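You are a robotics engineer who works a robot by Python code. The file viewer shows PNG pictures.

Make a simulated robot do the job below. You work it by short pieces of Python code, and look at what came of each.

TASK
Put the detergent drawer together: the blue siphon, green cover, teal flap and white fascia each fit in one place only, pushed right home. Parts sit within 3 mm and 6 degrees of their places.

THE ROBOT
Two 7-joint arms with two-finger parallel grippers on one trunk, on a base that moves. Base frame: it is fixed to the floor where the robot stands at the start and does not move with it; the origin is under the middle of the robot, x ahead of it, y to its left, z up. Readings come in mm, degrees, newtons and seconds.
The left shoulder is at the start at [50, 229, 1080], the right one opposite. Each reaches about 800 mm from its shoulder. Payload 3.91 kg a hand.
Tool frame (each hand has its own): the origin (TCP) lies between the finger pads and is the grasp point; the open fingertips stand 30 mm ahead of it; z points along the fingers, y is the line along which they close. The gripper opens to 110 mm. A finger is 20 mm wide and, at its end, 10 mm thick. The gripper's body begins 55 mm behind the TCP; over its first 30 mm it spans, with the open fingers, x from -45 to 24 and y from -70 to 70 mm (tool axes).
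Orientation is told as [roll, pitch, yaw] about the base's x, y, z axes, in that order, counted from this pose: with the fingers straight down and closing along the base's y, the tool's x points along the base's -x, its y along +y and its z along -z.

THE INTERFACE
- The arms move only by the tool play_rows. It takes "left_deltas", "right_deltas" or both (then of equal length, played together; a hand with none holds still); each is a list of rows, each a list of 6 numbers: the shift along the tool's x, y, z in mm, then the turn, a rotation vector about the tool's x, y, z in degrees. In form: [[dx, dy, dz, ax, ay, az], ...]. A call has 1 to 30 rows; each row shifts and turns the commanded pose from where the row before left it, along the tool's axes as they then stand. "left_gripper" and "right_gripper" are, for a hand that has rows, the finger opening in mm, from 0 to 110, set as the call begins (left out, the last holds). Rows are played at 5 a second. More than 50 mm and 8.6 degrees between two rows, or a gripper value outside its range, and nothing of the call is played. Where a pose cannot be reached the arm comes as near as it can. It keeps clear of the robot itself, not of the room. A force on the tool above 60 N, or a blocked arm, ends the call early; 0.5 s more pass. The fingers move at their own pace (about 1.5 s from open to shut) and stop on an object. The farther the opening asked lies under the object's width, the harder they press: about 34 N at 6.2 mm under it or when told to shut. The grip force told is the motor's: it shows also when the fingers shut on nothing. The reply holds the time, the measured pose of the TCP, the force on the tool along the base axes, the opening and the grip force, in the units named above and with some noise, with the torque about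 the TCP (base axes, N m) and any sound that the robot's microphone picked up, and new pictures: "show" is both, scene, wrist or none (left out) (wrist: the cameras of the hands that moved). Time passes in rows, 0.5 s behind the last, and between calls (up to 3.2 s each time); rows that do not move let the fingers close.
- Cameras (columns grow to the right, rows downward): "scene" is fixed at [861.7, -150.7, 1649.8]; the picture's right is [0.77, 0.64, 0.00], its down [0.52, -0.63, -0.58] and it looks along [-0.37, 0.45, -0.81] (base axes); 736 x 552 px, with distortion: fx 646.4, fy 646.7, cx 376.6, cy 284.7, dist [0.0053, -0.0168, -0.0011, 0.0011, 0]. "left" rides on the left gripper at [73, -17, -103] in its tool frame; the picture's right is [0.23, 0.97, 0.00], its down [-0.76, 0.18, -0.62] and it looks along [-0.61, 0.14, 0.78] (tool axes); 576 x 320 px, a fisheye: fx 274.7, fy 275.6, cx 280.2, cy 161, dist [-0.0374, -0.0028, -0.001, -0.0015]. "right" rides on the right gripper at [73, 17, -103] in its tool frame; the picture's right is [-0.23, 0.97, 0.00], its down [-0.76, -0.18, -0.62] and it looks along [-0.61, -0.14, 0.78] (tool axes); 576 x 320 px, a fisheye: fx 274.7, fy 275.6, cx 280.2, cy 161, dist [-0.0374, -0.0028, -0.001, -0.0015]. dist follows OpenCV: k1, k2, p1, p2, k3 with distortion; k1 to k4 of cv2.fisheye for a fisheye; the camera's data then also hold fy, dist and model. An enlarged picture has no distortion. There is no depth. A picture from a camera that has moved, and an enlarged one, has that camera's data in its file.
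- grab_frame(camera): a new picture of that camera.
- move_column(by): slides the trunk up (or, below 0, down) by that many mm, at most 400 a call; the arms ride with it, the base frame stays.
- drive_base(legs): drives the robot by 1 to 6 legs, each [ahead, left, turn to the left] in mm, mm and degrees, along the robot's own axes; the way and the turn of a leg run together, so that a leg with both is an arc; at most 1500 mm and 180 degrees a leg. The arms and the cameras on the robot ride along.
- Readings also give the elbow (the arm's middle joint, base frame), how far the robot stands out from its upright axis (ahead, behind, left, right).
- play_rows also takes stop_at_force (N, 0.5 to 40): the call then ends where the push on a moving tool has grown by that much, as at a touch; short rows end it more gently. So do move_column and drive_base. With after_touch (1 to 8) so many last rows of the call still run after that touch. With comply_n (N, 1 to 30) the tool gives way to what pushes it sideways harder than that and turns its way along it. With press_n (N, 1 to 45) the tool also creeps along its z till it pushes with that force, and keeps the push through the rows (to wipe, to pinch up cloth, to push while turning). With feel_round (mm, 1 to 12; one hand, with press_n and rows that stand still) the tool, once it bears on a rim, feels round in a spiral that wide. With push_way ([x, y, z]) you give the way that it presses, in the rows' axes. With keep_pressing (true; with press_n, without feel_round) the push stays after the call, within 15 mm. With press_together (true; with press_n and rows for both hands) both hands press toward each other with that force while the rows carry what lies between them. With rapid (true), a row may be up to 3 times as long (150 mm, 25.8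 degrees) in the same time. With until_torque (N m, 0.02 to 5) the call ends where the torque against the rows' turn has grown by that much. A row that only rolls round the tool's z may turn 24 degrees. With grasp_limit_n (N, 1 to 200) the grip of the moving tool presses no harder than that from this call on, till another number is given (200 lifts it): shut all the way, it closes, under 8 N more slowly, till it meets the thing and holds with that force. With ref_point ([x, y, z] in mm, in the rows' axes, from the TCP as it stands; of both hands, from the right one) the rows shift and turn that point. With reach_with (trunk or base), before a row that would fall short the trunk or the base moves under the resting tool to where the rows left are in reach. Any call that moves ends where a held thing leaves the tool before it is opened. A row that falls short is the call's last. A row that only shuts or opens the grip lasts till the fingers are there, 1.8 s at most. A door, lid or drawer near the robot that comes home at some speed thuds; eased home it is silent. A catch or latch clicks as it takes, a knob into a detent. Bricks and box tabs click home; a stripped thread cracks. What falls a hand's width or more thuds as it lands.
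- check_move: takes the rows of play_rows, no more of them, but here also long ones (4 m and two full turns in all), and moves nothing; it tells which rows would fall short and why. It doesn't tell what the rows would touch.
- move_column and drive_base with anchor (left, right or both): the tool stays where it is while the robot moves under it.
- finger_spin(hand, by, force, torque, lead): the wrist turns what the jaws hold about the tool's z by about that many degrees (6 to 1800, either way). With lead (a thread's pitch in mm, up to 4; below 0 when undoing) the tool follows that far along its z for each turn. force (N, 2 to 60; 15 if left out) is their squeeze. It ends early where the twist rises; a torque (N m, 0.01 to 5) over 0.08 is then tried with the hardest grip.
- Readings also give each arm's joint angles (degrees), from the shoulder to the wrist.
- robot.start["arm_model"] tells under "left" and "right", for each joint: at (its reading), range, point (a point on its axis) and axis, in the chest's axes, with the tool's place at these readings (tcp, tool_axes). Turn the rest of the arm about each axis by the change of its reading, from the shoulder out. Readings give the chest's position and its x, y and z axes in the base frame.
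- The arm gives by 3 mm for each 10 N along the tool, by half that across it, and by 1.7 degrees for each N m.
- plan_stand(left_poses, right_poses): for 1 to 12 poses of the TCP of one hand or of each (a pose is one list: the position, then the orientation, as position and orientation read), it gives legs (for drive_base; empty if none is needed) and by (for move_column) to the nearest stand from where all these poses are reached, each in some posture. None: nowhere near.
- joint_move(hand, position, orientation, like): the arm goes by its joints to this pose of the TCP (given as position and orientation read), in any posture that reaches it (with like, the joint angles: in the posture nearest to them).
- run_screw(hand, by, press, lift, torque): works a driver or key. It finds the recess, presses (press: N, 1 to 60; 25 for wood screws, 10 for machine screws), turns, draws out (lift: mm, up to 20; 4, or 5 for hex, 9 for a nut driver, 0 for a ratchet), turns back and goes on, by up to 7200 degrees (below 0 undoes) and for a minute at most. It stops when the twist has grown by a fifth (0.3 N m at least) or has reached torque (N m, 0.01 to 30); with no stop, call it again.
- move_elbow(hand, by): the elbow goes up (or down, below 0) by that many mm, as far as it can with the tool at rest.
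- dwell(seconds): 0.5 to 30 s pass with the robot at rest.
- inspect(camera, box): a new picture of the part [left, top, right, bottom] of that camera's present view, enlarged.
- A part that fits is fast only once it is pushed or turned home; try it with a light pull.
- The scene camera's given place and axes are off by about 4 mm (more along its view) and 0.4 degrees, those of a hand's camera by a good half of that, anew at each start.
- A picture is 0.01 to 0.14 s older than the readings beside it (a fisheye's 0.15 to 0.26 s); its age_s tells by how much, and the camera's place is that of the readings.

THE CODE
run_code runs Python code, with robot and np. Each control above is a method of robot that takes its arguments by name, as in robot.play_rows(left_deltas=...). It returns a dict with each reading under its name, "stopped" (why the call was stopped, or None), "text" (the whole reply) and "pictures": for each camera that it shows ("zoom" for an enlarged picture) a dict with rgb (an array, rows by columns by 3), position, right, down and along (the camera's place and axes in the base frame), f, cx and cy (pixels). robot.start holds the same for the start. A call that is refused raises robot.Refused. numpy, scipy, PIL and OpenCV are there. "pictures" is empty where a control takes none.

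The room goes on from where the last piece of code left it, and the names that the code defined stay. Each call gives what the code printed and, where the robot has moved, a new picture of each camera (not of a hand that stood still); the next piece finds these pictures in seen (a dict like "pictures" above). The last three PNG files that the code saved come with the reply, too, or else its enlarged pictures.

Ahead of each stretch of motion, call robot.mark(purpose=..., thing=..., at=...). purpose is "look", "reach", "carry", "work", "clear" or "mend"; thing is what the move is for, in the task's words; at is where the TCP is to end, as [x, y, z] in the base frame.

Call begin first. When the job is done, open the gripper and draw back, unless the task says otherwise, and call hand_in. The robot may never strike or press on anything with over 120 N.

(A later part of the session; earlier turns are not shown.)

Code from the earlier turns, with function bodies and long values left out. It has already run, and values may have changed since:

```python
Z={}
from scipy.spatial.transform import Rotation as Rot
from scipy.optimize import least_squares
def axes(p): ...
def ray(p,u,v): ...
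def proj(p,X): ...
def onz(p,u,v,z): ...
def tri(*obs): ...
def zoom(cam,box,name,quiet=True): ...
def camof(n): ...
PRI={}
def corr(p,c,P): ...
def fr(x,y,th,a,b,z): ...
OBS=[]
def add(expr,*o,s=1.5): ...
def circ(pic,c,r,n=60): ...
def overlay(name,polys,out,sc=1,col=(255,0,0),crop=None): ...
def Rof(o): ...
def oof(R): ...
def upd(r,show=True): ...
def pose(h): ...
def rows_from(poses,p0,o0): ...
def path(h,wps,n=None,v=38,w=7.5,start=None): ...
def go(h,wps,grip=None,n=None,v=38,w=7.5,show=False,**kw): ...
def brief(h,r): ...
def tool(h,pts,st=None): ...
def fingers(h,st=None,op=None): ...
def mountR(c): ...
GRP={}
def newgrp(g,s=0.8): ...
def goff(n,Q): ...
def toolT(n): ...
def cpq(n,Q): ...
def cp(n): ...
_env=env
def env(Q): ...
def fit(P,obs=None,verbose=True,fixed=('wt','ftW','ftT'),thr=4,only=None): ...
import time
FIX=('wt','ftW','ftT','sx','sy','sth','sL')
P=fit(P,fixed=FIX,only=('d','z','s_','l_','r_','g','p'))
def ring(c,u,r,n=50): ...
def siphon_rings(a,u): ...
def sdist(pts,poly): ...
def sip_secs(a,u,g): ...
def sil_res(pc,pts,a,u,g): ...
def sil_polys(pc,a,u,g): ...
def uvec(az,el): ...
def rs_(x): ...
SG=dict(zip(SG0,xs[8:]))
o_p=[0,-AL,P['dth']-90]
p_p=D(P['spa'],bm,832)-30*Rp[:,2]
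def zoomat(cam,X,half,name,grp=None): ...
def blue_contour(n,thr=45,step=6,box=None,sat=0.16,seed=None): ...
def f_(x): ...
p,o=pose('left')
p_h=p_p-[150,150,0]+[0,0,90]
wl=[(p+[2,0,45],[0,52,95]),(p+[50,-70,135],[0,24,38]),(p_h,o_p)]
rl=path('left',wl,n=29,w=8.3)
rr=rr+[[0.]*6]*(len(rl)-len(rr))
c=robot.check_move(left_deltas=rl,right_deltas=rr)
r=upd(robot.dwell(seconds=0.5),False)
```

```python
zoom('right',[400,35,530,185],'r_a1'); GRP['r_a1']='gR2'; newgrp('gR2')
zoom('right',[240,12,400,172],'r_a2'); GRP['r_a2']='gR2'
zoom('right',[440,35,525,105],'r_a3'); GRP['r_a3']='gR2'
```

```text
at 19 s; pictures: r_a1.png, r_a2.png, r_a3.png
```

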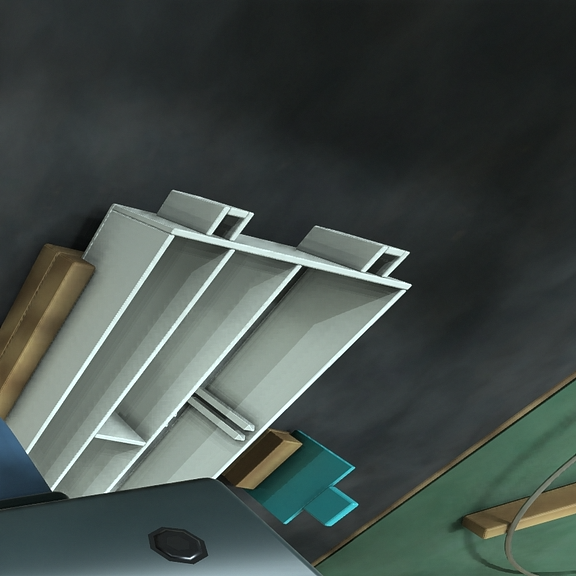

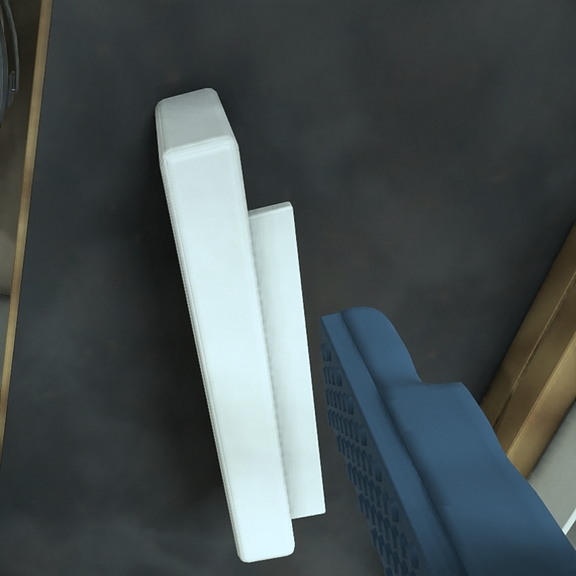

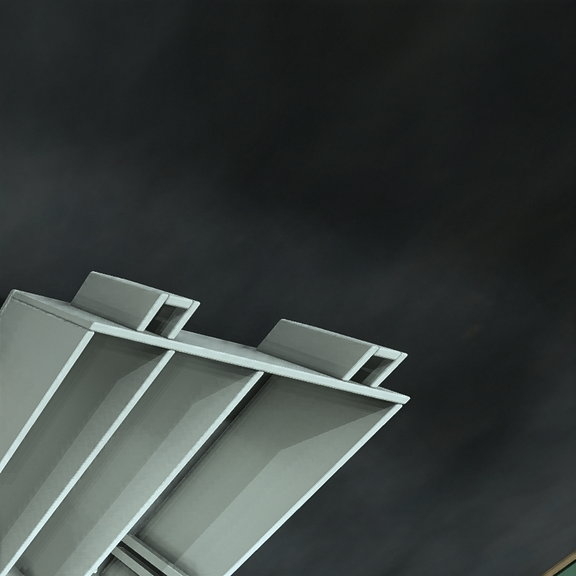

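```python
# allow small per-pose turns as well
def newgrp(g,s=1.5):
    for k in 'xyz': P.setdefault(g+'_'+k,0.); PRI[g+'_'+k]=(0,s)
    for k in 'abc': P.setdefault(g+'_'+k,0.); PRI[g+'_'+k]=(0,.1)
for g in set(GRP.values()): newgrp(g)
def grot(n,Q):
    g=GRP.get(n)
    return Rot.from_rotvec(np.radians([Q[g+'_a'],Q[g+'_b'],Q[g+'_c']])).as_matrix() if g else np.eye(3)
def cpq(n,Q):
    pc=corr(Z[n],camof(n),Q)
    if n in GRP:
        p,_=toolT(n); G=grot(n,Q)
        pc['position']=p+G@(pc['position']-p)+goff(n,Q)
        for k in('right','down','along'): pc[k]=G@pc[k]
    return pc
def ttool(n,Q=None):
    Q=P if Q is None else Q
    p,R=toolT(n); return p+goff(n,Q),grot(n,Q)@R
def env(Q):
    e=_env(Q)
    def T(n,x,y,z):
        p,R=ttool(n,Q); return p+R@np.array([x,y,z])
    e['T']=T
    return e
P.update(spb=-15.3,zf=782.5,rb2=7.5,pgz2=799.)
OBS[:]=[o for o in OBS if not o[0].startswith('D(spa')]
add('D(spa,spb,spz)',('s_d3',334,265),('l_a1',270,108),('s_a1',326,415),s=1)
add('D(L-wt,b1,zt)',('l_a1',477,113),('s_a1',488,364))
add('D(L-wt,b2,zt)',('l_a1',391,293),('s_a1',442,501))
add('D(L,-W/2,zt)',('l_a1',348,414)); add('D(L,W/2,zt)',('s_a1',574,154))
add('D(L-wt,b2+wt/2,zf)',('l_a1',404,112)); add('D(wt,W/2-wt,zf)',('s_d1',355,162),('s_sock',527,174)); add('D(L-wt,W/2-wt,zf)',('r_d2',295,380))
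add('D(wt,b1,zt)',('l_a2',25,99),('r_a3',259,373)); add('D(wt,b2,zt)',('l_a2',128,234),('r_a3',171,351))
add('D(0,-W/2,zt)',('l_a2',183,313),('r_a3',94,324)); add('D(0,W/2,zt)',('r_a3',410,398))
add('D(ad,b1-wt/2,zt)',('l_a2',413,213)); add('D(ad,b2+wt/2,zt)',('l_a2',431,304))
add('D(ra1,rb2,rz)',('l_a2',343,175)); add('D(ra2,rb2,rz)',('l_a2',367,182))
add('D(-sa,sbo,szt)',('r_a3',408,354)); add('D(-sa,sbi,szt)',('r_a3',374,346)); add('D(-sa,-sbi,szt)',('r_a3',200,302)); add('D(-sa,-sbo,szt)',('r_a3',163,293))
add('D(-sa,sbi,szb)',('r_a3',281,319)); add('D(-sa,-sbo,szb)',('r_a3',91,271)); add('D(0,-W/2,zb)',('r_a3',13,290))
add('A(ao-abW/2,aT/2+abD,abz)',('r_a2',293,206)); add('A(ao+abW/2,aT/2+abD,abz)',('r_a2',326,514),('l_f3',399,382))
add('A(ao+abW/2,aT/2+abD,abz-abT)',('l_f3',393,357)); add('A(ao+abW/2,aT/2,abz)',('l_f3',374,443))
add('A(-aW/2,-aT/2,az)',('r_a2',162,153),s=3); add('A(-aW/2,aT/2,az)',('r_a2',238,137),s=3); add('A(aW/2,-aT/2,az)',('r_a2',238,565),s=3); add('A(aW/2,aT/2,az)',('r_a2',297,556),s=3)
add('A(pg2-pgw/2,aT/2+pgb,pgz2)',('l_f3',242,218)); add('A(pg2+pgw/2,aT/2+pgb,pgz2)',('l_f3',305,213))
add('A(pg2-pgw/2,aT/2+pgb,abz-abT)',('l_f3',251,361)); add('A(pg2+pgw/2,aT/2+pgb,abz-abT)',('l_f3',319,358))
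add('A(pg1-pgw/2,aT/2+pgb,pgz2)',('l_f2',48,283)); add('A(pg1+pgw/2,aT/2+pgb,pgz2)',('l_f2',78,281))
add('A(aW/2,aT/2,zT)',('l_f3',435,88),s=3)
add("T('r_a2',fw,30.15+fo,fzz)",('r_a2',321,317),s=2)
t0=time.time(); P=fit(P,fixed=FIX,thr=4.5); print(time.time()-t0)
```

```text
dx=484.93±0.7; dy=255.10±0.7; dth=17.52±0.1; L=238.77±0.6; W=139.86±0.4; zt=833.71±0.9; zb=779.70±1.1; sa=13.71±0.1; sbo=52.56±0.2; sbi=37.81±0.2; szt=834.00±0.9; szb=794.11±1.0; cx=691.97±1.0; cy=544.71±1.1; cth=-2.42±0.2; cL=119.92±0.4; cW=42.34±0.3; cz=767.95±1.1; ch=-26.41±0.3; cc=29.95±0.3; ccz=780.74±1.2; fx=569.32±0.8; fy=483.76±0.9; fth=17.50±0.2; fW=60.24±0.2; fT=2.92±0.2; fz=811.23±1.0; ftz=831.33±1.1; fzb=762.85±1.1; px=322.50±0.8; py=453.17±0.9; pz=827.35±1.0; zT=761.07±1.2; ax=646.71±0.8; ay=82.21±0.8; ath=41.83±0.1; aW=159.01±0.6; aT=21.83±0.4; az=835.41±1.1; abW=120.10±0.4; abD=14.13±0.3; abz=830.23±1.0; s_tx=3.53±1.7; s_ty=0.23±1.6; s_tz=1.00±2.2; s_rx=0.23±0.1; s_ry=-0.04±0.1; s_rz=-0.35±0.1; l_tx=-0.22±0.3; l_ty=2.63±0.4; l_tz=1.75±0.6; l_rx=-0.19±0.1; l_ry=0.06±0.1; l_rz=-0.05±0.1; r_tx=-2.14±0.3; r_ty=0.08±0.3; r_tz=6.00±0.4; r_rx=0.12±0.1; r_ry=0.08±0.1; r_rz=-0.01±0.1; ao=4.95±0.2; pg1=-39.91±0.4; pg2=50.31±0.3; pgw=9.19±0.2; pgb=13.89±0.3; pgf=5.01±0.4; pgz=797.78±1.1; abT=5.06±0.3; b1=3.99±0.2; b2=-34.59±0.2; ad=118.11±0.4; spa=204.12±0.5; spz=818.78±0.9; ra1=95.14±0.4; ra2=102.92±0.4; rb=66.18±0.4; rz=830.65±1.0; gR0_x=0.49±0.8; gR0_y=-1.17±0.9; gR0_z=-0.61±0.8; gL0_x=-1.22±0.9; gL0_y=-0.14±0.9; gL0_z=-0.76±0.9; gL1_x=0.90±0.8; gL1_y=0.08±0.8; gL1_z=1.22±0.9; fw=9.86±0.1; fo=0.97±0.1; fzz=29.98±0.3; gL2_x=-1.28±1.0; gL2_y=0.14±1.0; gL2_z=0.92±1.3; gL3_x=-0.00±1.5; gL3_y=0.00±1.5; gL3_z=0.00±1.5; gL4_x=1.26±0.9; gL4_y=2.30±1.0; gL4_z=0.28±0.9; gR1_x=0.00±1.5; gR1_y=0.00±1.5;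 gR1_z=-0.00±1.5; gL5_x=0.02±0.8; gL5_y=-0.91±0.9; gL5_z=-1.33±0.8; gR2_x=-0.85±0.8; gR2_y=-0.45±0.9; gR2_z=0.36±0.9; gR0_a=0.02±0.1; gR0_b=0.02±0.1; gR0_c=0.02±0.1; gL4_a=-0.00±0.1; gL4_b=0.01±0.1; gL4_c=0.07±0.1; gL1_a=-0.07±0.1; gL1_b=-0.09±0.1; gL1_c=0.01±0.1; gL3_a=0.00±0.1; gL3_b=0.00±0.1; gL3_c=0.00±0.1; gR2_a=0.02±0.1; gR2_b=0.04±0.1; gR2_c=-0.04±0.1; gL5_a=0.01±0.1; gL5_b=-0.08±0.1; gL5_c=-0.12±0.1; gL2_a=-0.00±0.1; gL2_b=0.00±0.1; gL2_c=-0.00±0.1; gL0_a=0.09±0.1; gL0_b=0.06±0.1; gL0_c=-0.02±0.1; gR1_a=0.00±0.1; gR1_b=-0.00±0.1; gR1_c=-0.00±0.1; spb=-14.81±0.2; zf=782.65±1.0; rb2=6.13±0.5; pgz2=797.56±1.1
rms 1.4841313423275002
   D(-sa,sbi,szt) r_d1 [-6.77  3.7 ]
   D(-sa,-sbo,szt) r_d1 [-4.21  2.29]
   F(-fW/2,-fT/2,fz) r_p1 [-0.52  4.51]
   F(0,0,ftz) l_parts [-4.23  2.86]
   F(-fW/2,-fT/2,fzb) l_parts [ 6.54 -4.11]
   A(ao-abW/2,aT/2+abD,abz) r_f1 [1.7  6.33]
   A(aW/2,-aT/2,az) s_fascia [-2.35  7.16]
   V(px,py,pz) l_s1 [4.54 1.9 ]
   T('l_s5',-fw,15.75+fo,fzz) l_s5 [ 1.66 -6.63]
25.842509508132935
at 19 s; pictures: none, as the robot has not moved
```

```python
def edge_refine(n,pts,normals,rng=5,chan=None):
    im=np.asarray(Z[n]['rgb']).astype(np.float32)
    g=(im[...,2]-im[...,0]) if chan is None else chan(im)
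    from scipy.ndimage import map_coordinates
    t=np.arange(-rng,rng+.01,.25); out=[];st=[]
    for p,nv in zip(pts,normals):
        q=p+t[:,None]*nv; v=map_coordinates(g,[q[:,1],q[:,0]],order=1,mode='nearest')
        d=np.abs(v[6:]-v[:-6]); i=np.argmax(d); lo,hi=max(0,i-6),min(len(d),i+7); w=np.maximum(d[lo:hi]-.5*d[i],0)
        out.append(p+nv*((t[3:-3][lo:hi]*w).sum()/max(w.sum(),1e-6))); st.append(d[i])
    return np.array(out),np.array(st)
def refine_contour(n,c):
    tg=np.roll(c,-1,0)-np.roll(c,1,0); ok=np.linalg.norm(tg,axis=1)<25
    nv=np.c_[tg[:,1],-tg[:,0]]; nv/=np.linalg.norm(nv,axis=1)[:,None]
    q,s=edge_refine(n,c[ok],nv[ok],3); return q
def fit_sip(ln,lbox,sn,sbox,top=None):
    c1=refine_contour(ln,blue_contour(ln,thr=30,box=lbox,sat=.2)); c2=refine_contour(sn,blue_contour(sn,thr=25,box=sbox,sat=.2,step=4))
    pt,Rt=ttool(ln); pl,ps=cp(ln),cp(sn)
    def un(x):
        u=-Rt@np.array([np.sin(np.radians(x[3])),np.radians(x[4]),np.cos(np.radians(x[3]))]); u/=np.linalg.norm(u); return pt+Rt@x[:3],u
    def f(x):
        a,u=un(x); r=[sil_res(pl,c1,a,u,SG),sil_res(ps,c2,a,u,SG)]
        if top is not None: r.append(2*(proj(ps,a+u*SG['Ls'])[0]-top))
        return np.concatenate(r)
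    s=least_squares(f,[24,0,72,30,0],loss='soft_l1'); a,u=un(s.x)
    print('in tool',s.x,'rms',np.sqrt((s.fun**2).mean()),'med',np.median(s.fun[:len(c1)]),np.median(s.fun[len(c1):]))
    overlay(ln,sil_polys(pl,a,u,SG),'o1',1.3); overlay(sn,sil_polys(ps,a,u,SG),'o2',1.3)
    return a,u,s.x
a_h,u_h,x_h=fit_sip('l_a1',(100,260,310,488),'s_a1',(300,224,440,330),top=(391,130))
e=env(P); D,C,F,A=e['D'],e['C'],e['F'],e['A']
sp=D(P['spa'],P['spb'],P['spz'])
print('mouth',a_h,'axis',u_h,np.degrees(u_h[:2]),'standpipe',sp,'delta',sp-a_h)
print('OFF',ttool('l_a1')[0]-pose('left')[0], 'pipe dia',55*np.dot(sp-cp('l_a1')['position'],cp('l_a1')['along'])/Z['l_a1']['f'],42*np.dot(sp-cp('s_a1')['position'],cp('s_a1')['along'])/Z['s_a1']['f'])
```

```text
in tool [25.41 -0.62 69.55 32.21 -0.35] rms 9.713577494022603 med -0.9739869993570665 -5.161277942291726
mouth [680.34 304.71 873.52] axis [ 0.02 -0.04  1.  ] [ 0.94 -2.22] standpipe [684.05 302.44 818.78] delta [  3.71  -2.28 -54.74]
OFF [-1.48 -1.06 -1.21] pipe dia 10.122211565068936 10.015529970243458
at 19 s; pictures: o1.png, o2.png
```

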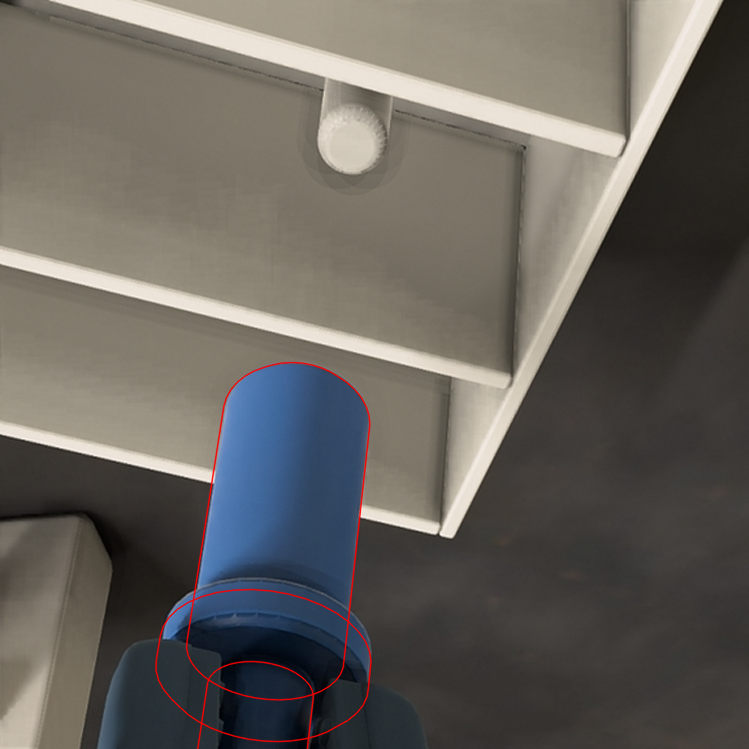

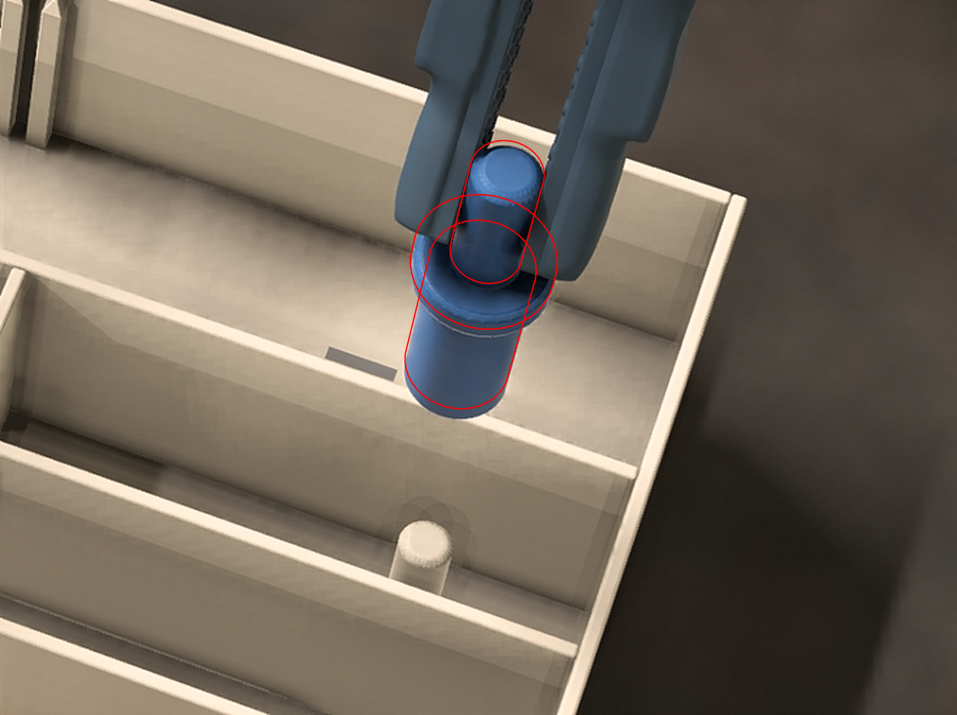

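```python
def resample(poly,step=5):
    d=np.r_[0,np.cumsum(np.linalg.norm(np.diff(poly,axis=0),axis=1))]; s=np.arange(0,d[-1],step)
    q=np.c_[np.interp(s,d,poly[:,0]),np.interp(s,d,poly[:,1])]
    tg=np.c_[np.interp(s+1,d,poly[:,0]),np.interp(s+1,d,poly[:,1])]-np.c_[np.interp(s-1,d,poly[:,0]),np.interp(s-1,d,poly[:,1])]
    nv=np.c_[tg[:,1],-tg[:,0]]; return q,nv/np.linalg.norm(nv,axis=1)[:,None]
def sip_edges(n,a,u,keep,rng):
    pc=cp(n); pls=sil_polys(pc,a,u,SG); Q=[];N=[]
    for i,pl in enumerate(pls):
        q,nv=resample(pl,4); ok=keep(q)
        for j,o in enumerate(pls):
            if j!=i: ok&=sdist(q,o[:-1])>3
        Q.append(q[ok]);N.append(nv[ok])
    q,s=edge_refine(n,np.vstack(Q),np.vstack(N),rng); return q[s>12]
def fit_sip(ln,lkeep,sn,skeep,x0,top=None):
    pt,Rt=ttool(ln); pl,ps=cp(ln),cp(sn)
    def un(x):
        u=-Rt@np.array([np.sin(np.radians(x[3])),np.radians(x[4]),np.cos(np.radians(x[3]))]); u/=np.linalg.norm(u); return pt+Rt@x[:3],u
    x=np.array(x0,float)
    for rng in(10,6,4):
        c1=sip_edges(ln,*un(x),lkeep,rng); c2=sip_edges(sn,*un(x),skeep,rng)
        def f(x):
            a,u=un(x); r=[sil_res(pl,c1,a,u,SG)+.4,sil_res(ps,c2,a,u,SG)+.4]
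            if top is not None: r.append(3*(proj(ps,a+u*SG['Ls'])[0]-top))
            return np.concatenate(r)
        s=least_squares(f,x,loss='soft_l1'); x=s.x
    a,u=un(x)
    print('in tool',x,'rms',np.sqrt((s.fun**2).mean()),'med',np.median(s.fun[:len(c1)]),np.median(s.fun[len(c1):]),len(c1),len(c2))
    overlay(ln,sil_polys(pl,a,u,SG),'o1',1.3); overlay(sn,sil_polys(ps,a,u,SG),'o2',1.3)
    return a,u,x
a_h,u_h,x_h=fit_sip('l_a1',lambda q:q[:,1]<488,'s_a1',lambda q:(q[:,1]>224)|(q[:,1]<118),[25,-.6,71.5,32,-.3],top=(391,130))
print('mouth',a_h,'axis',np.degrees(u_h[:2]),'standpipe',sp,'delta',sp-a_h)
```

```text
in tool [24.91 -0.37 71.57 30.88 -0.3 ] rms 0.5217574015042988 med -0.046752547319931614 -0.23033401200638648 123 71
mouth [681.   303.42 872.01] axis [ 0.5  -0.96] standpipe [684.05 302.44 818.78] delta [  3.04  -0.98 -53.23]
at 19 s; pictures: o1.png, o2.png
```

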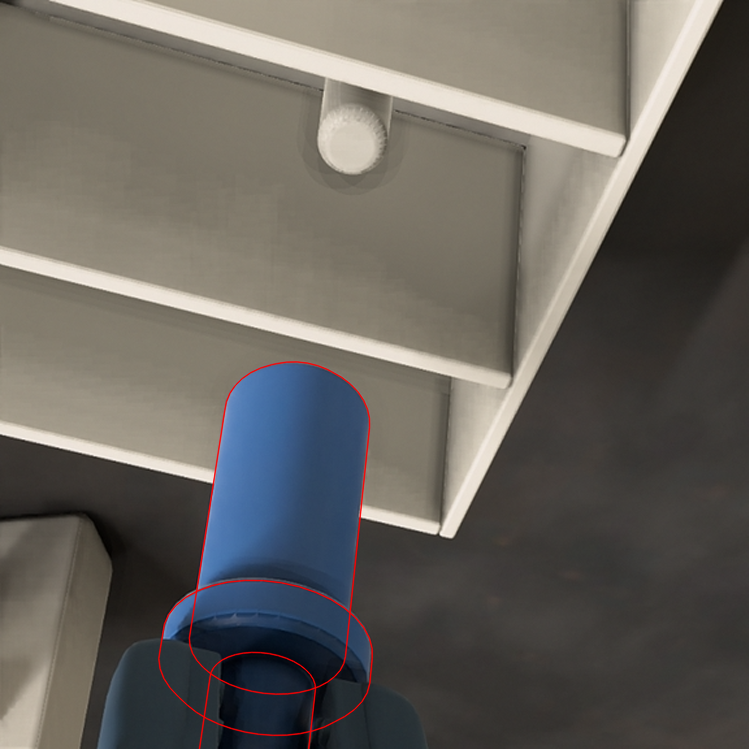

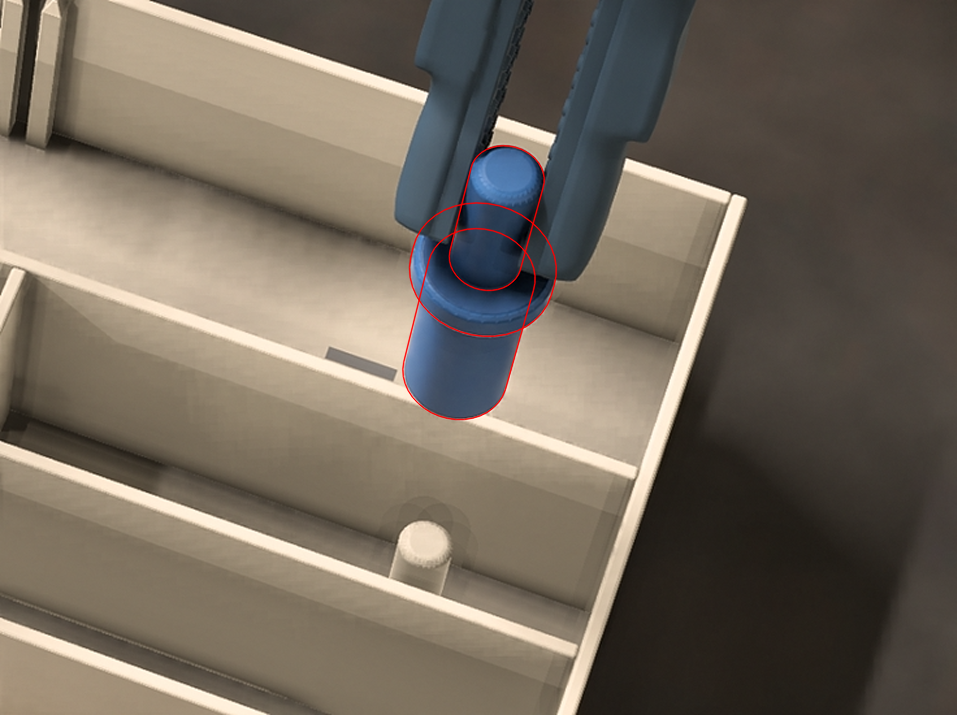

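```python
def rot_to(u,v):
    ax=np.cross(u,v); s=np.linalg.norm(ax)
    return Rot.from_rotvec(ax/s*np.arctan2(s,np.dot(u,v))).as_matrix() if s>1e-9 else np.eye(3)
def target_pose(h,n,pt_now,pt_goal,G):
    """reading pose that takes model point pt_now to pt_goal while turning by G"""
    pt,Rt=ttool(n); p,o=pose(h)
    newt=pt_goal+G@(pt-pt_now)
    o2=oof(G@Rof(o)); o2[2]=o[2]+(o2[2]-o[2]+180)%360-180
    return p+(newt-pt),o2
pg,og=target_pose('left','l_a1',a_h,sp+[0,0,7],rot_to(u_h,[0,0,1.]))
print(pg,og)
robot.mark(purpose='carry',thing='blue siphon',at=[float(v) for v in pg-[0,0,43]])
rows=path('left',[(pg+[0,0,15],og),(pg,og)],n=6)+[[0]*6]*2
r=upd(robot.play_rows(left_deltas=rows),False); brief('left',r)
zoom('left',[235,0,365,100],'l_b1'); GRP['l_b1']='gL6'; newgrp('gL6')
zoom('scene',[450,315,520,395],'s_b1')
```

```text
[681.   318.17 901.2 ] [  0.42 -30.97 -72.91]
t 20.2 stopped None left [679.2, 317.7, 900.5] [0.5, -30.6, -73.0] F [0.0, -0.3, 0.2] T [0.01, 0.02, -0.03] open 10.6 34.1
  > left joints allow a turn about the tool's z of: [140.0, -200.0]
at 20 s; pictures: scene, left, l_b1.png, s_b1.png
```

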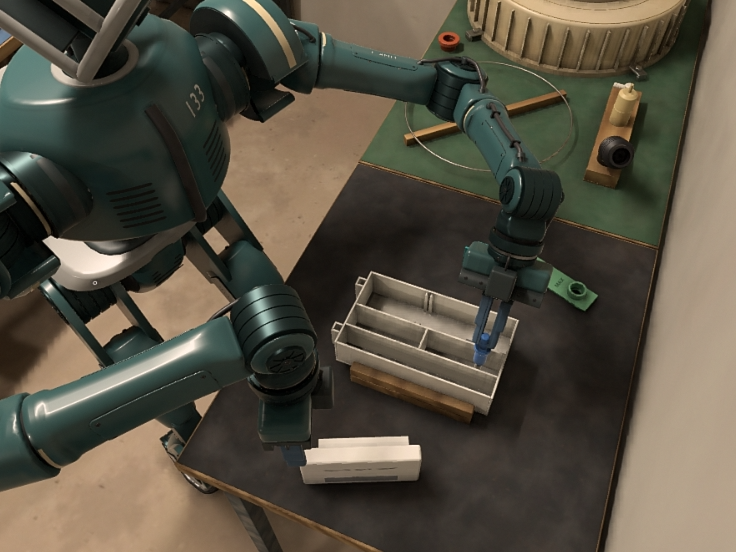

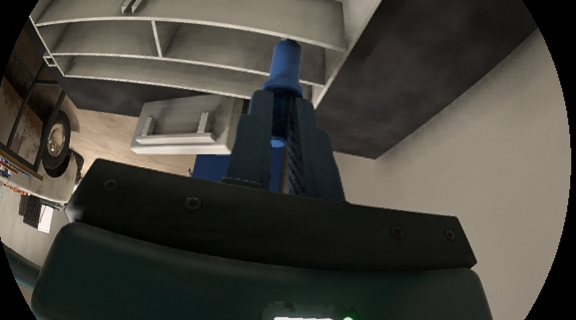

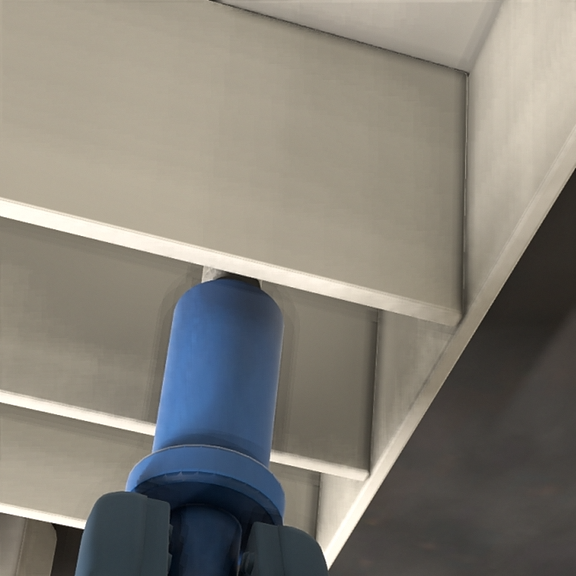

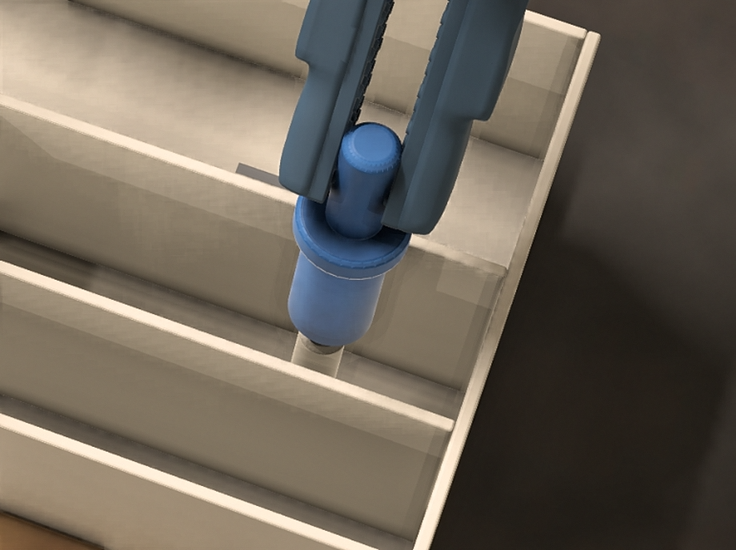

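```python
def fitgrp(g,obs,extra=()):
    """fit only one pose's offsets (and extra params) to some observations"""
    keys=[g+'_'+k for k in 'xyzabc']+list(extra)
    def f(x):
        Q=dict(P); Q.update(zip(keys,x)); e_=env(Q)
        r=[(proj(cpq(n,Q),eval(ex,e_))[0]-[u,v])/1.5 for ex,n,u,v in obs]
        return np.r_[np.concatenate(r),[(Q[k]-PRI[k][0])/PRI[k][1] for k in keys if k in PRI]]
    s=least_squares(f,[P[k] for k in keys],loss='soft_l1',f_scale=2); P.update(zip(keys,map(float,s.x)))
    print(g,s.x,'res',s.fun[:2*len(obs)]*1.5)
fitgrp('gL6',[('D(L-wt,b1,zt)','l_b1',456,320),('D(L-wt,b2,zt)','l_b1',365,475),('D(L-wt,b1+wt/2,zf)','l_b1',468,73)])
a_h,u_h,x_h=fit_sip('l_b1',lambda q:q[:,1]<488,'s_b1',lambda q:(q[:,1]>238)|(q[:,1]<130),x_h,top=(373,142))
print('mouth',a_h,'axis',np.degrees(u_h[:2]),'standpipe',sp,'delta',sp-a_h)
for n in['l_b1','s_b1']:
    overlay(n,sil_polys(cp(n),a_h,u_h,SG)+[circ(cp(n),sp-[0,0,1.5],5),circ(cp(n),sp-[0,0,8],5)],'o_'+n,2.5,crop=(130,200,430,420))
```

```text
gL6 [-0.22 -0.86 -1.92 -0.06  0.03  0.02] res [ 0.91 -1.03  1.2   0.12 -2.78  0.79]
in tool [25.09 -0.51 70.74 30.89 -0.25] rms 1.2264980229541076 med -0.20633415824702295 -0.5236606805752849 121 79
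mouth [684.61 303.56 825.47] axis [-0.08 -0.37] standpipe [684.05 302.44 818.78] delta [-0.57 -1.12 -6.7 ]
at 20 s; pictures: o2.png, o_l_b1.png, o_s_b1.png
```

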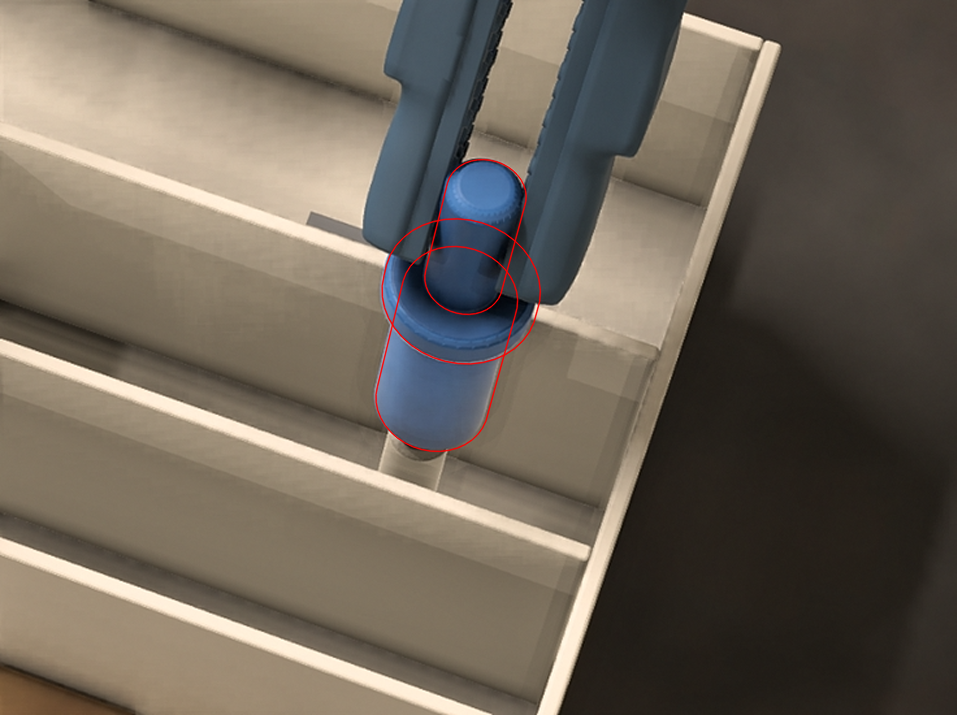

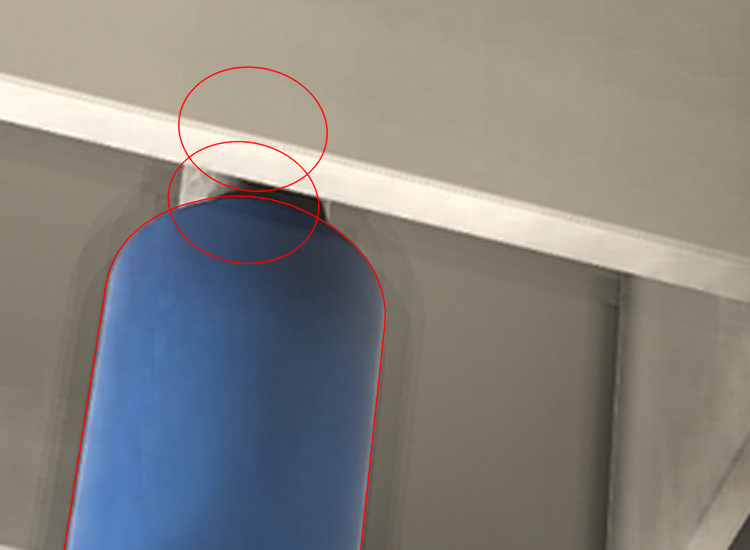

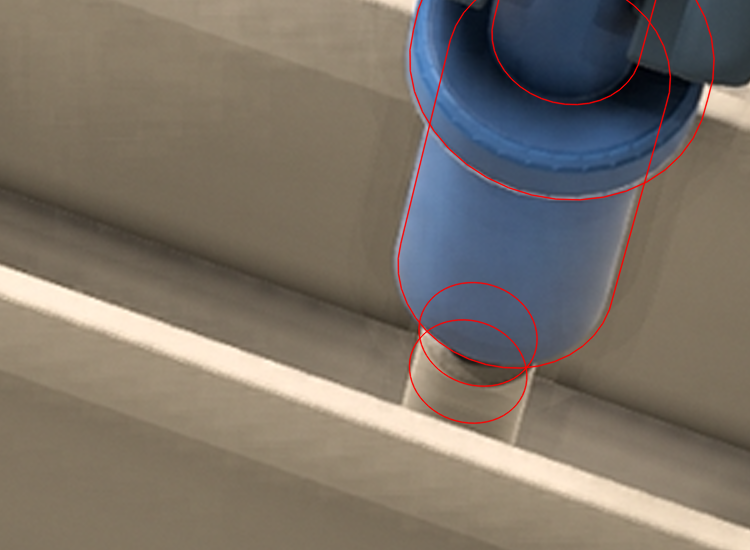

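```python
p,o=pose('left'); p_hover=p.copy()
robot.mark(purpose='work',thing='blue siphon',at=[float(v) for v in p+[-.2,-.9,-43]])
rows=rows_from([(p+[-.2,-.9,-dz],o) for dz in(2,5,8,12,16,21,26,31,35)],p,o)
r=upd(robot.play_rows(left_deltas=rows,stop_at_force=7),False); brief('left',r); print(pose('left')[0]-p_hover)
zoom('scene',[450,315,520,395],'s_b2')
```

```text
t 22.4 stopped None left [681.1, 316.6, 866.7] [0.4, -30.8, -72.8] F [1.8, 2.0, 1.2] T [0.08, -0.1, 0.02] open 10.6 33.9
  > left joints allow a turn about the tool's z of: [130.0, -200.0]
[  1.9  -1.1 -33.8]
at 22 s; pictures: scene, left, s_b2.png
```

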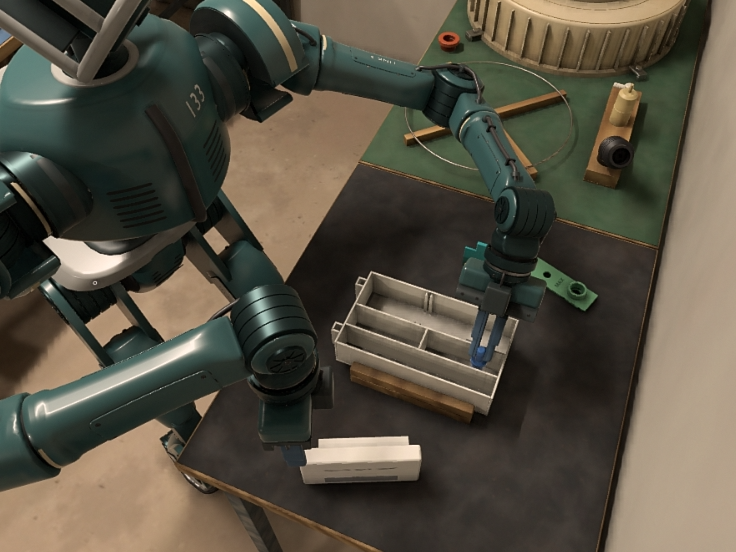

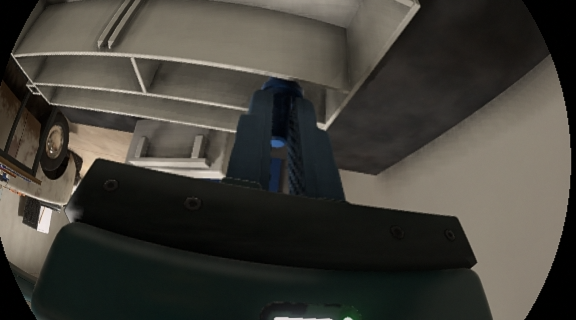

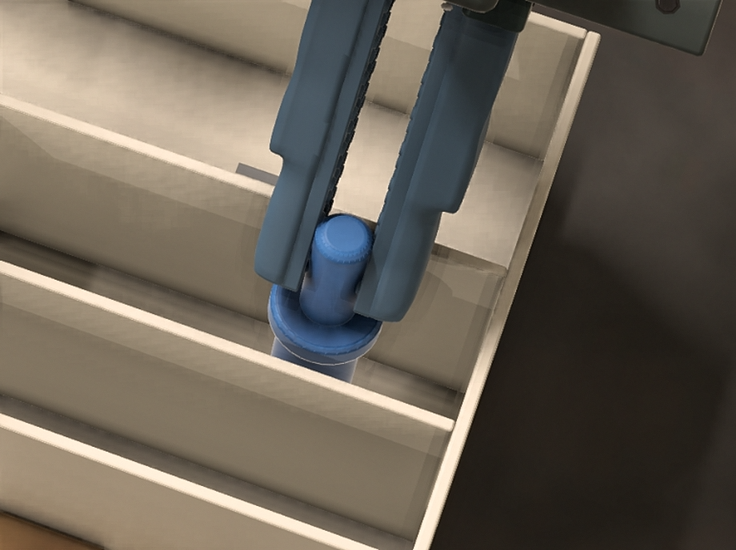

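```python
p,o=pose('left')
rows=rows_from([(p+[.3,.3,-dz],o) for dz in(2.5,5,7,8.5,10,11.5,13,14.5,16)],p,o)
r=upd(robot.play_rows(left_deltas=rows,stop_at_force=20),False); brief('left',r); print(pose('left')[0]-p_hover)
zoom('scene',[450,315,520,395],'s_b3')
```

```text
t 24.4 stopped None left [681.3, 316.4, 859.4] [0.3, -31.1, -73.0] F [-2.3, 2.0, 15.8] T [0.01, 0.17, -0.01] open 10.6 33.6
  > left joints allow a turn about the tool's z of: [130.0, -210.0]
  > heard: snap
[  2.1  -1.3 -41.1]
at 24 s; pictures: scene, left, s_b3.png
```

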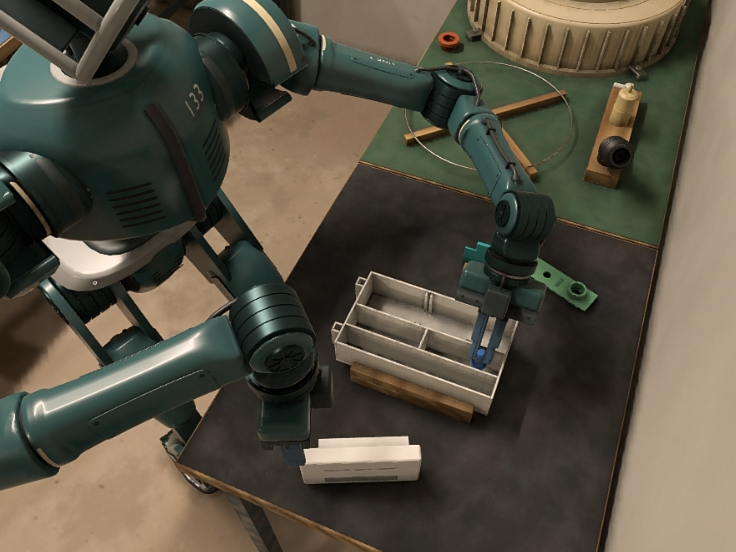

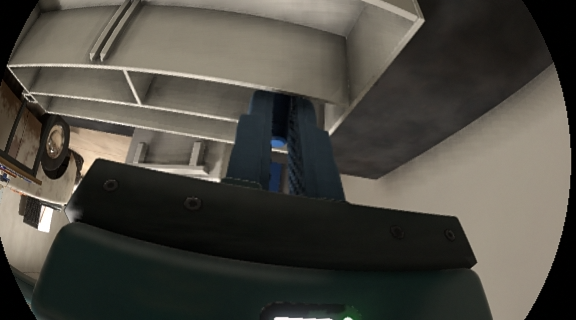

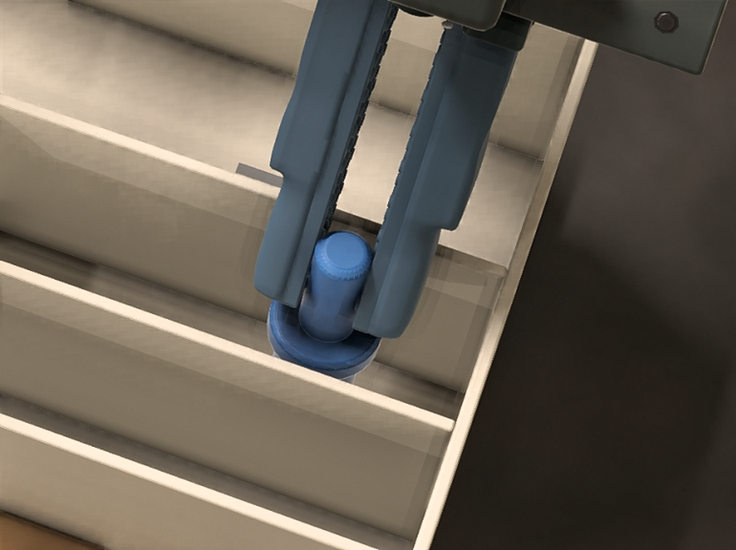

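```python
p,o=pose('left'); p_home=p.copy()
rows=rows_from([(p+[0,0,dz],o) for dz in(3,6,8.5,8.5,8.5,8.5)],p,o)
r=upd(robot.play_rows(left_deltas=rows),False); brief('left',r); print(pose('left')[0]-p_home,r.get('left_mean force'))
zoom('scene',[450,315,520,395],'s_b4')
```

```text
t 25.7 stopped None left [681.2, 316.2, 859.4] [0.3, -31.0, -72.9] F [3.1, 1.4, 0.9] T [-0.04, -0.07, 0.02] open 10.6 34.1
  > left joints allow a turn about the tool's z of: [130.0, -200.0]
[-0.1 -0.2  0. ] [1.99, 1.57, 1.54]
at 26 s; pictures: scene, s_b4.png
```

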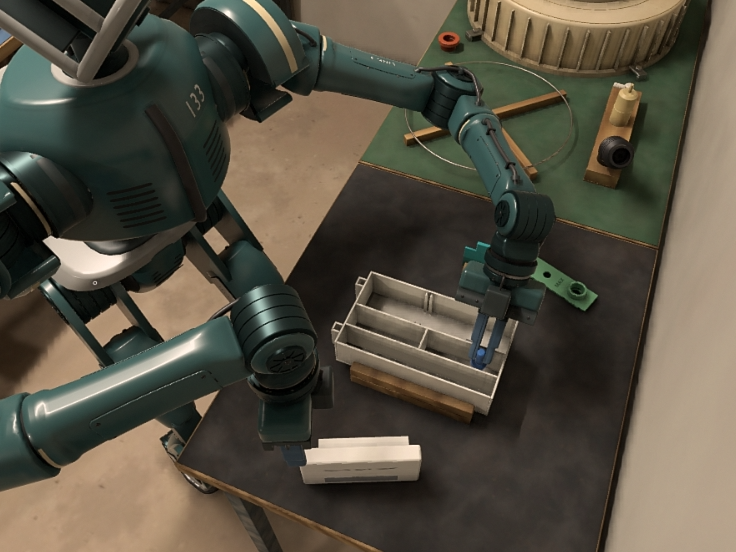

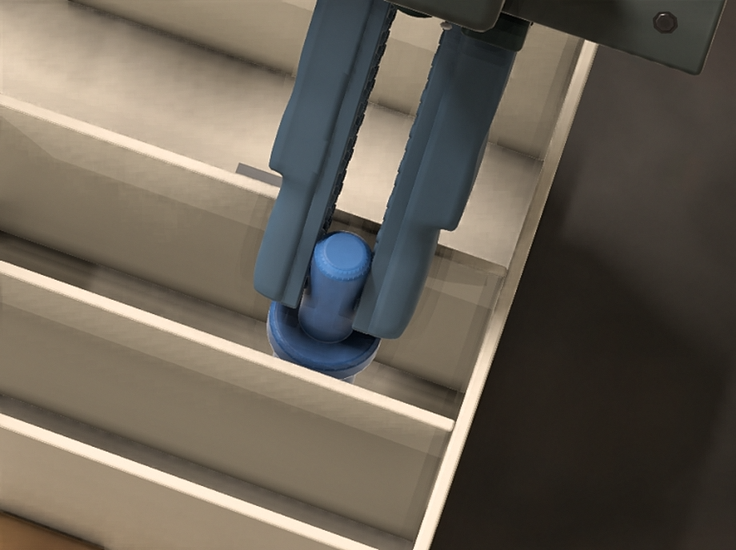

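```python
p,o=pose('left')
rows=rows_from([(p+[0,0,dz],o) for dz in(1.5,2.8,2.8,2.8,2.8)],p,o)
r=upd(robot.play_rows(left_deltas=rows),False); brief('left',r); print(pose('left')[0]-p_home,r.get('left_mean force'))
zoom('scene',[450,315,520,395],'s_b5')
```

```text
t 26.8 stopped None left [681.4, 316.2, 859.4] [0.1, -31.0, -72.8] F [-0.3, 0.7, -5.0] T [-0.1, -0.1, 0.05] open 10.6 33.6
  > left joints allow a turn about the tool's z of: [130.0, -200.0]
[ 0.1 -0.2  0. ] [0.73, 0.82, -4.23]
at 27 s; pictures: scene, s_b5.png
```

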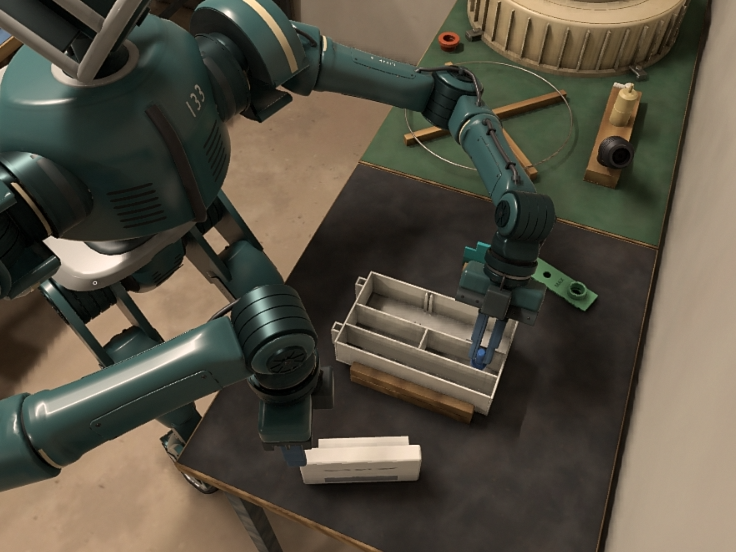

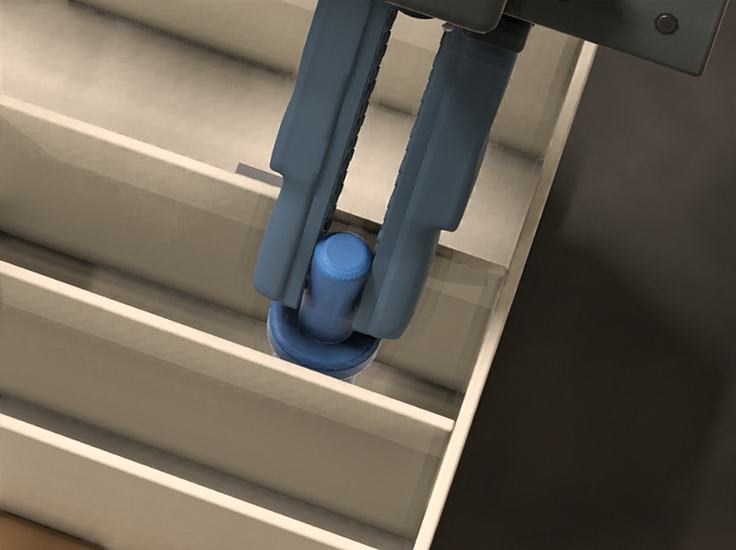

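```python
p,o=pose('left')
up=p+[-3,10,45]
robot.mark(purpose='clear',thing='blue siphon',at=[float(v) for v in up])
rows=rows_from([(p+[0,0,-2],o)]*3+[(p+[-.5,2,8],o),(p+[-1.5,5,24],o),(up,o)],p,o)
r=upd(robot.play_rows(left_deltas=rows,left_gripper=22),False); brief('left',r)
cg=C(P['cc'],0,800.); o_c=[0,0,P['cth']]
robot.mark(purpose='reach',thing='green cover',at=[float(v) for v in cg])
rows=path('left',[([700,420,915],[0,-16,-42]),(cg+[0,0,40],o_c)])+[[0]*6]
c=robot.check_move(left_deltas=rows); print(len(rows),c['text'])
if 'every row' in c['text']:
    r=upd(robot.play_rows(left_deltas=rows,left_gripper=50),False); brief('left',r); print(r['left_joint angles'],r['left_elbow'])
    zoom('left',[215,0,365,150],'l_c1'); GRP['l_c1']='gL7'; newgrp('gL7')
    zoom('scene',[515,215,615,320],'s_c1')
    zoom('scene',[450,315,520,395],'s_c2')
```

```text
t 28.5 stopped None left [676.1, 325.2, 905.8] [0.1, -31.0, -72.7] F [-0.8, -0.6, -0.1] T [-0.02, -0.02, -0.03] open 22.3 0.0
  > left joints allow a turn about the tool's z of: [140.0, -200.0]
15 every row is in reach
t 31.9 stopped None left [725.8, 544.3, 841.9] [0.0, -0.1, -2.7] F [0.0, -0.6, 1.0] T [-0.02, 0.01, -0.01] open 50.4 0.1
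  > left joints allow a turn about the tool's z of: [180.0, -160.0]
[73.0, 44.0, -66.8, 58.0, 73.7, -92.9, 8.6] [428.5, 580.5, 1018.4]
at 32 s; pictures: scene, left, l_c1.png, s_c1.png, s_c2.png
```

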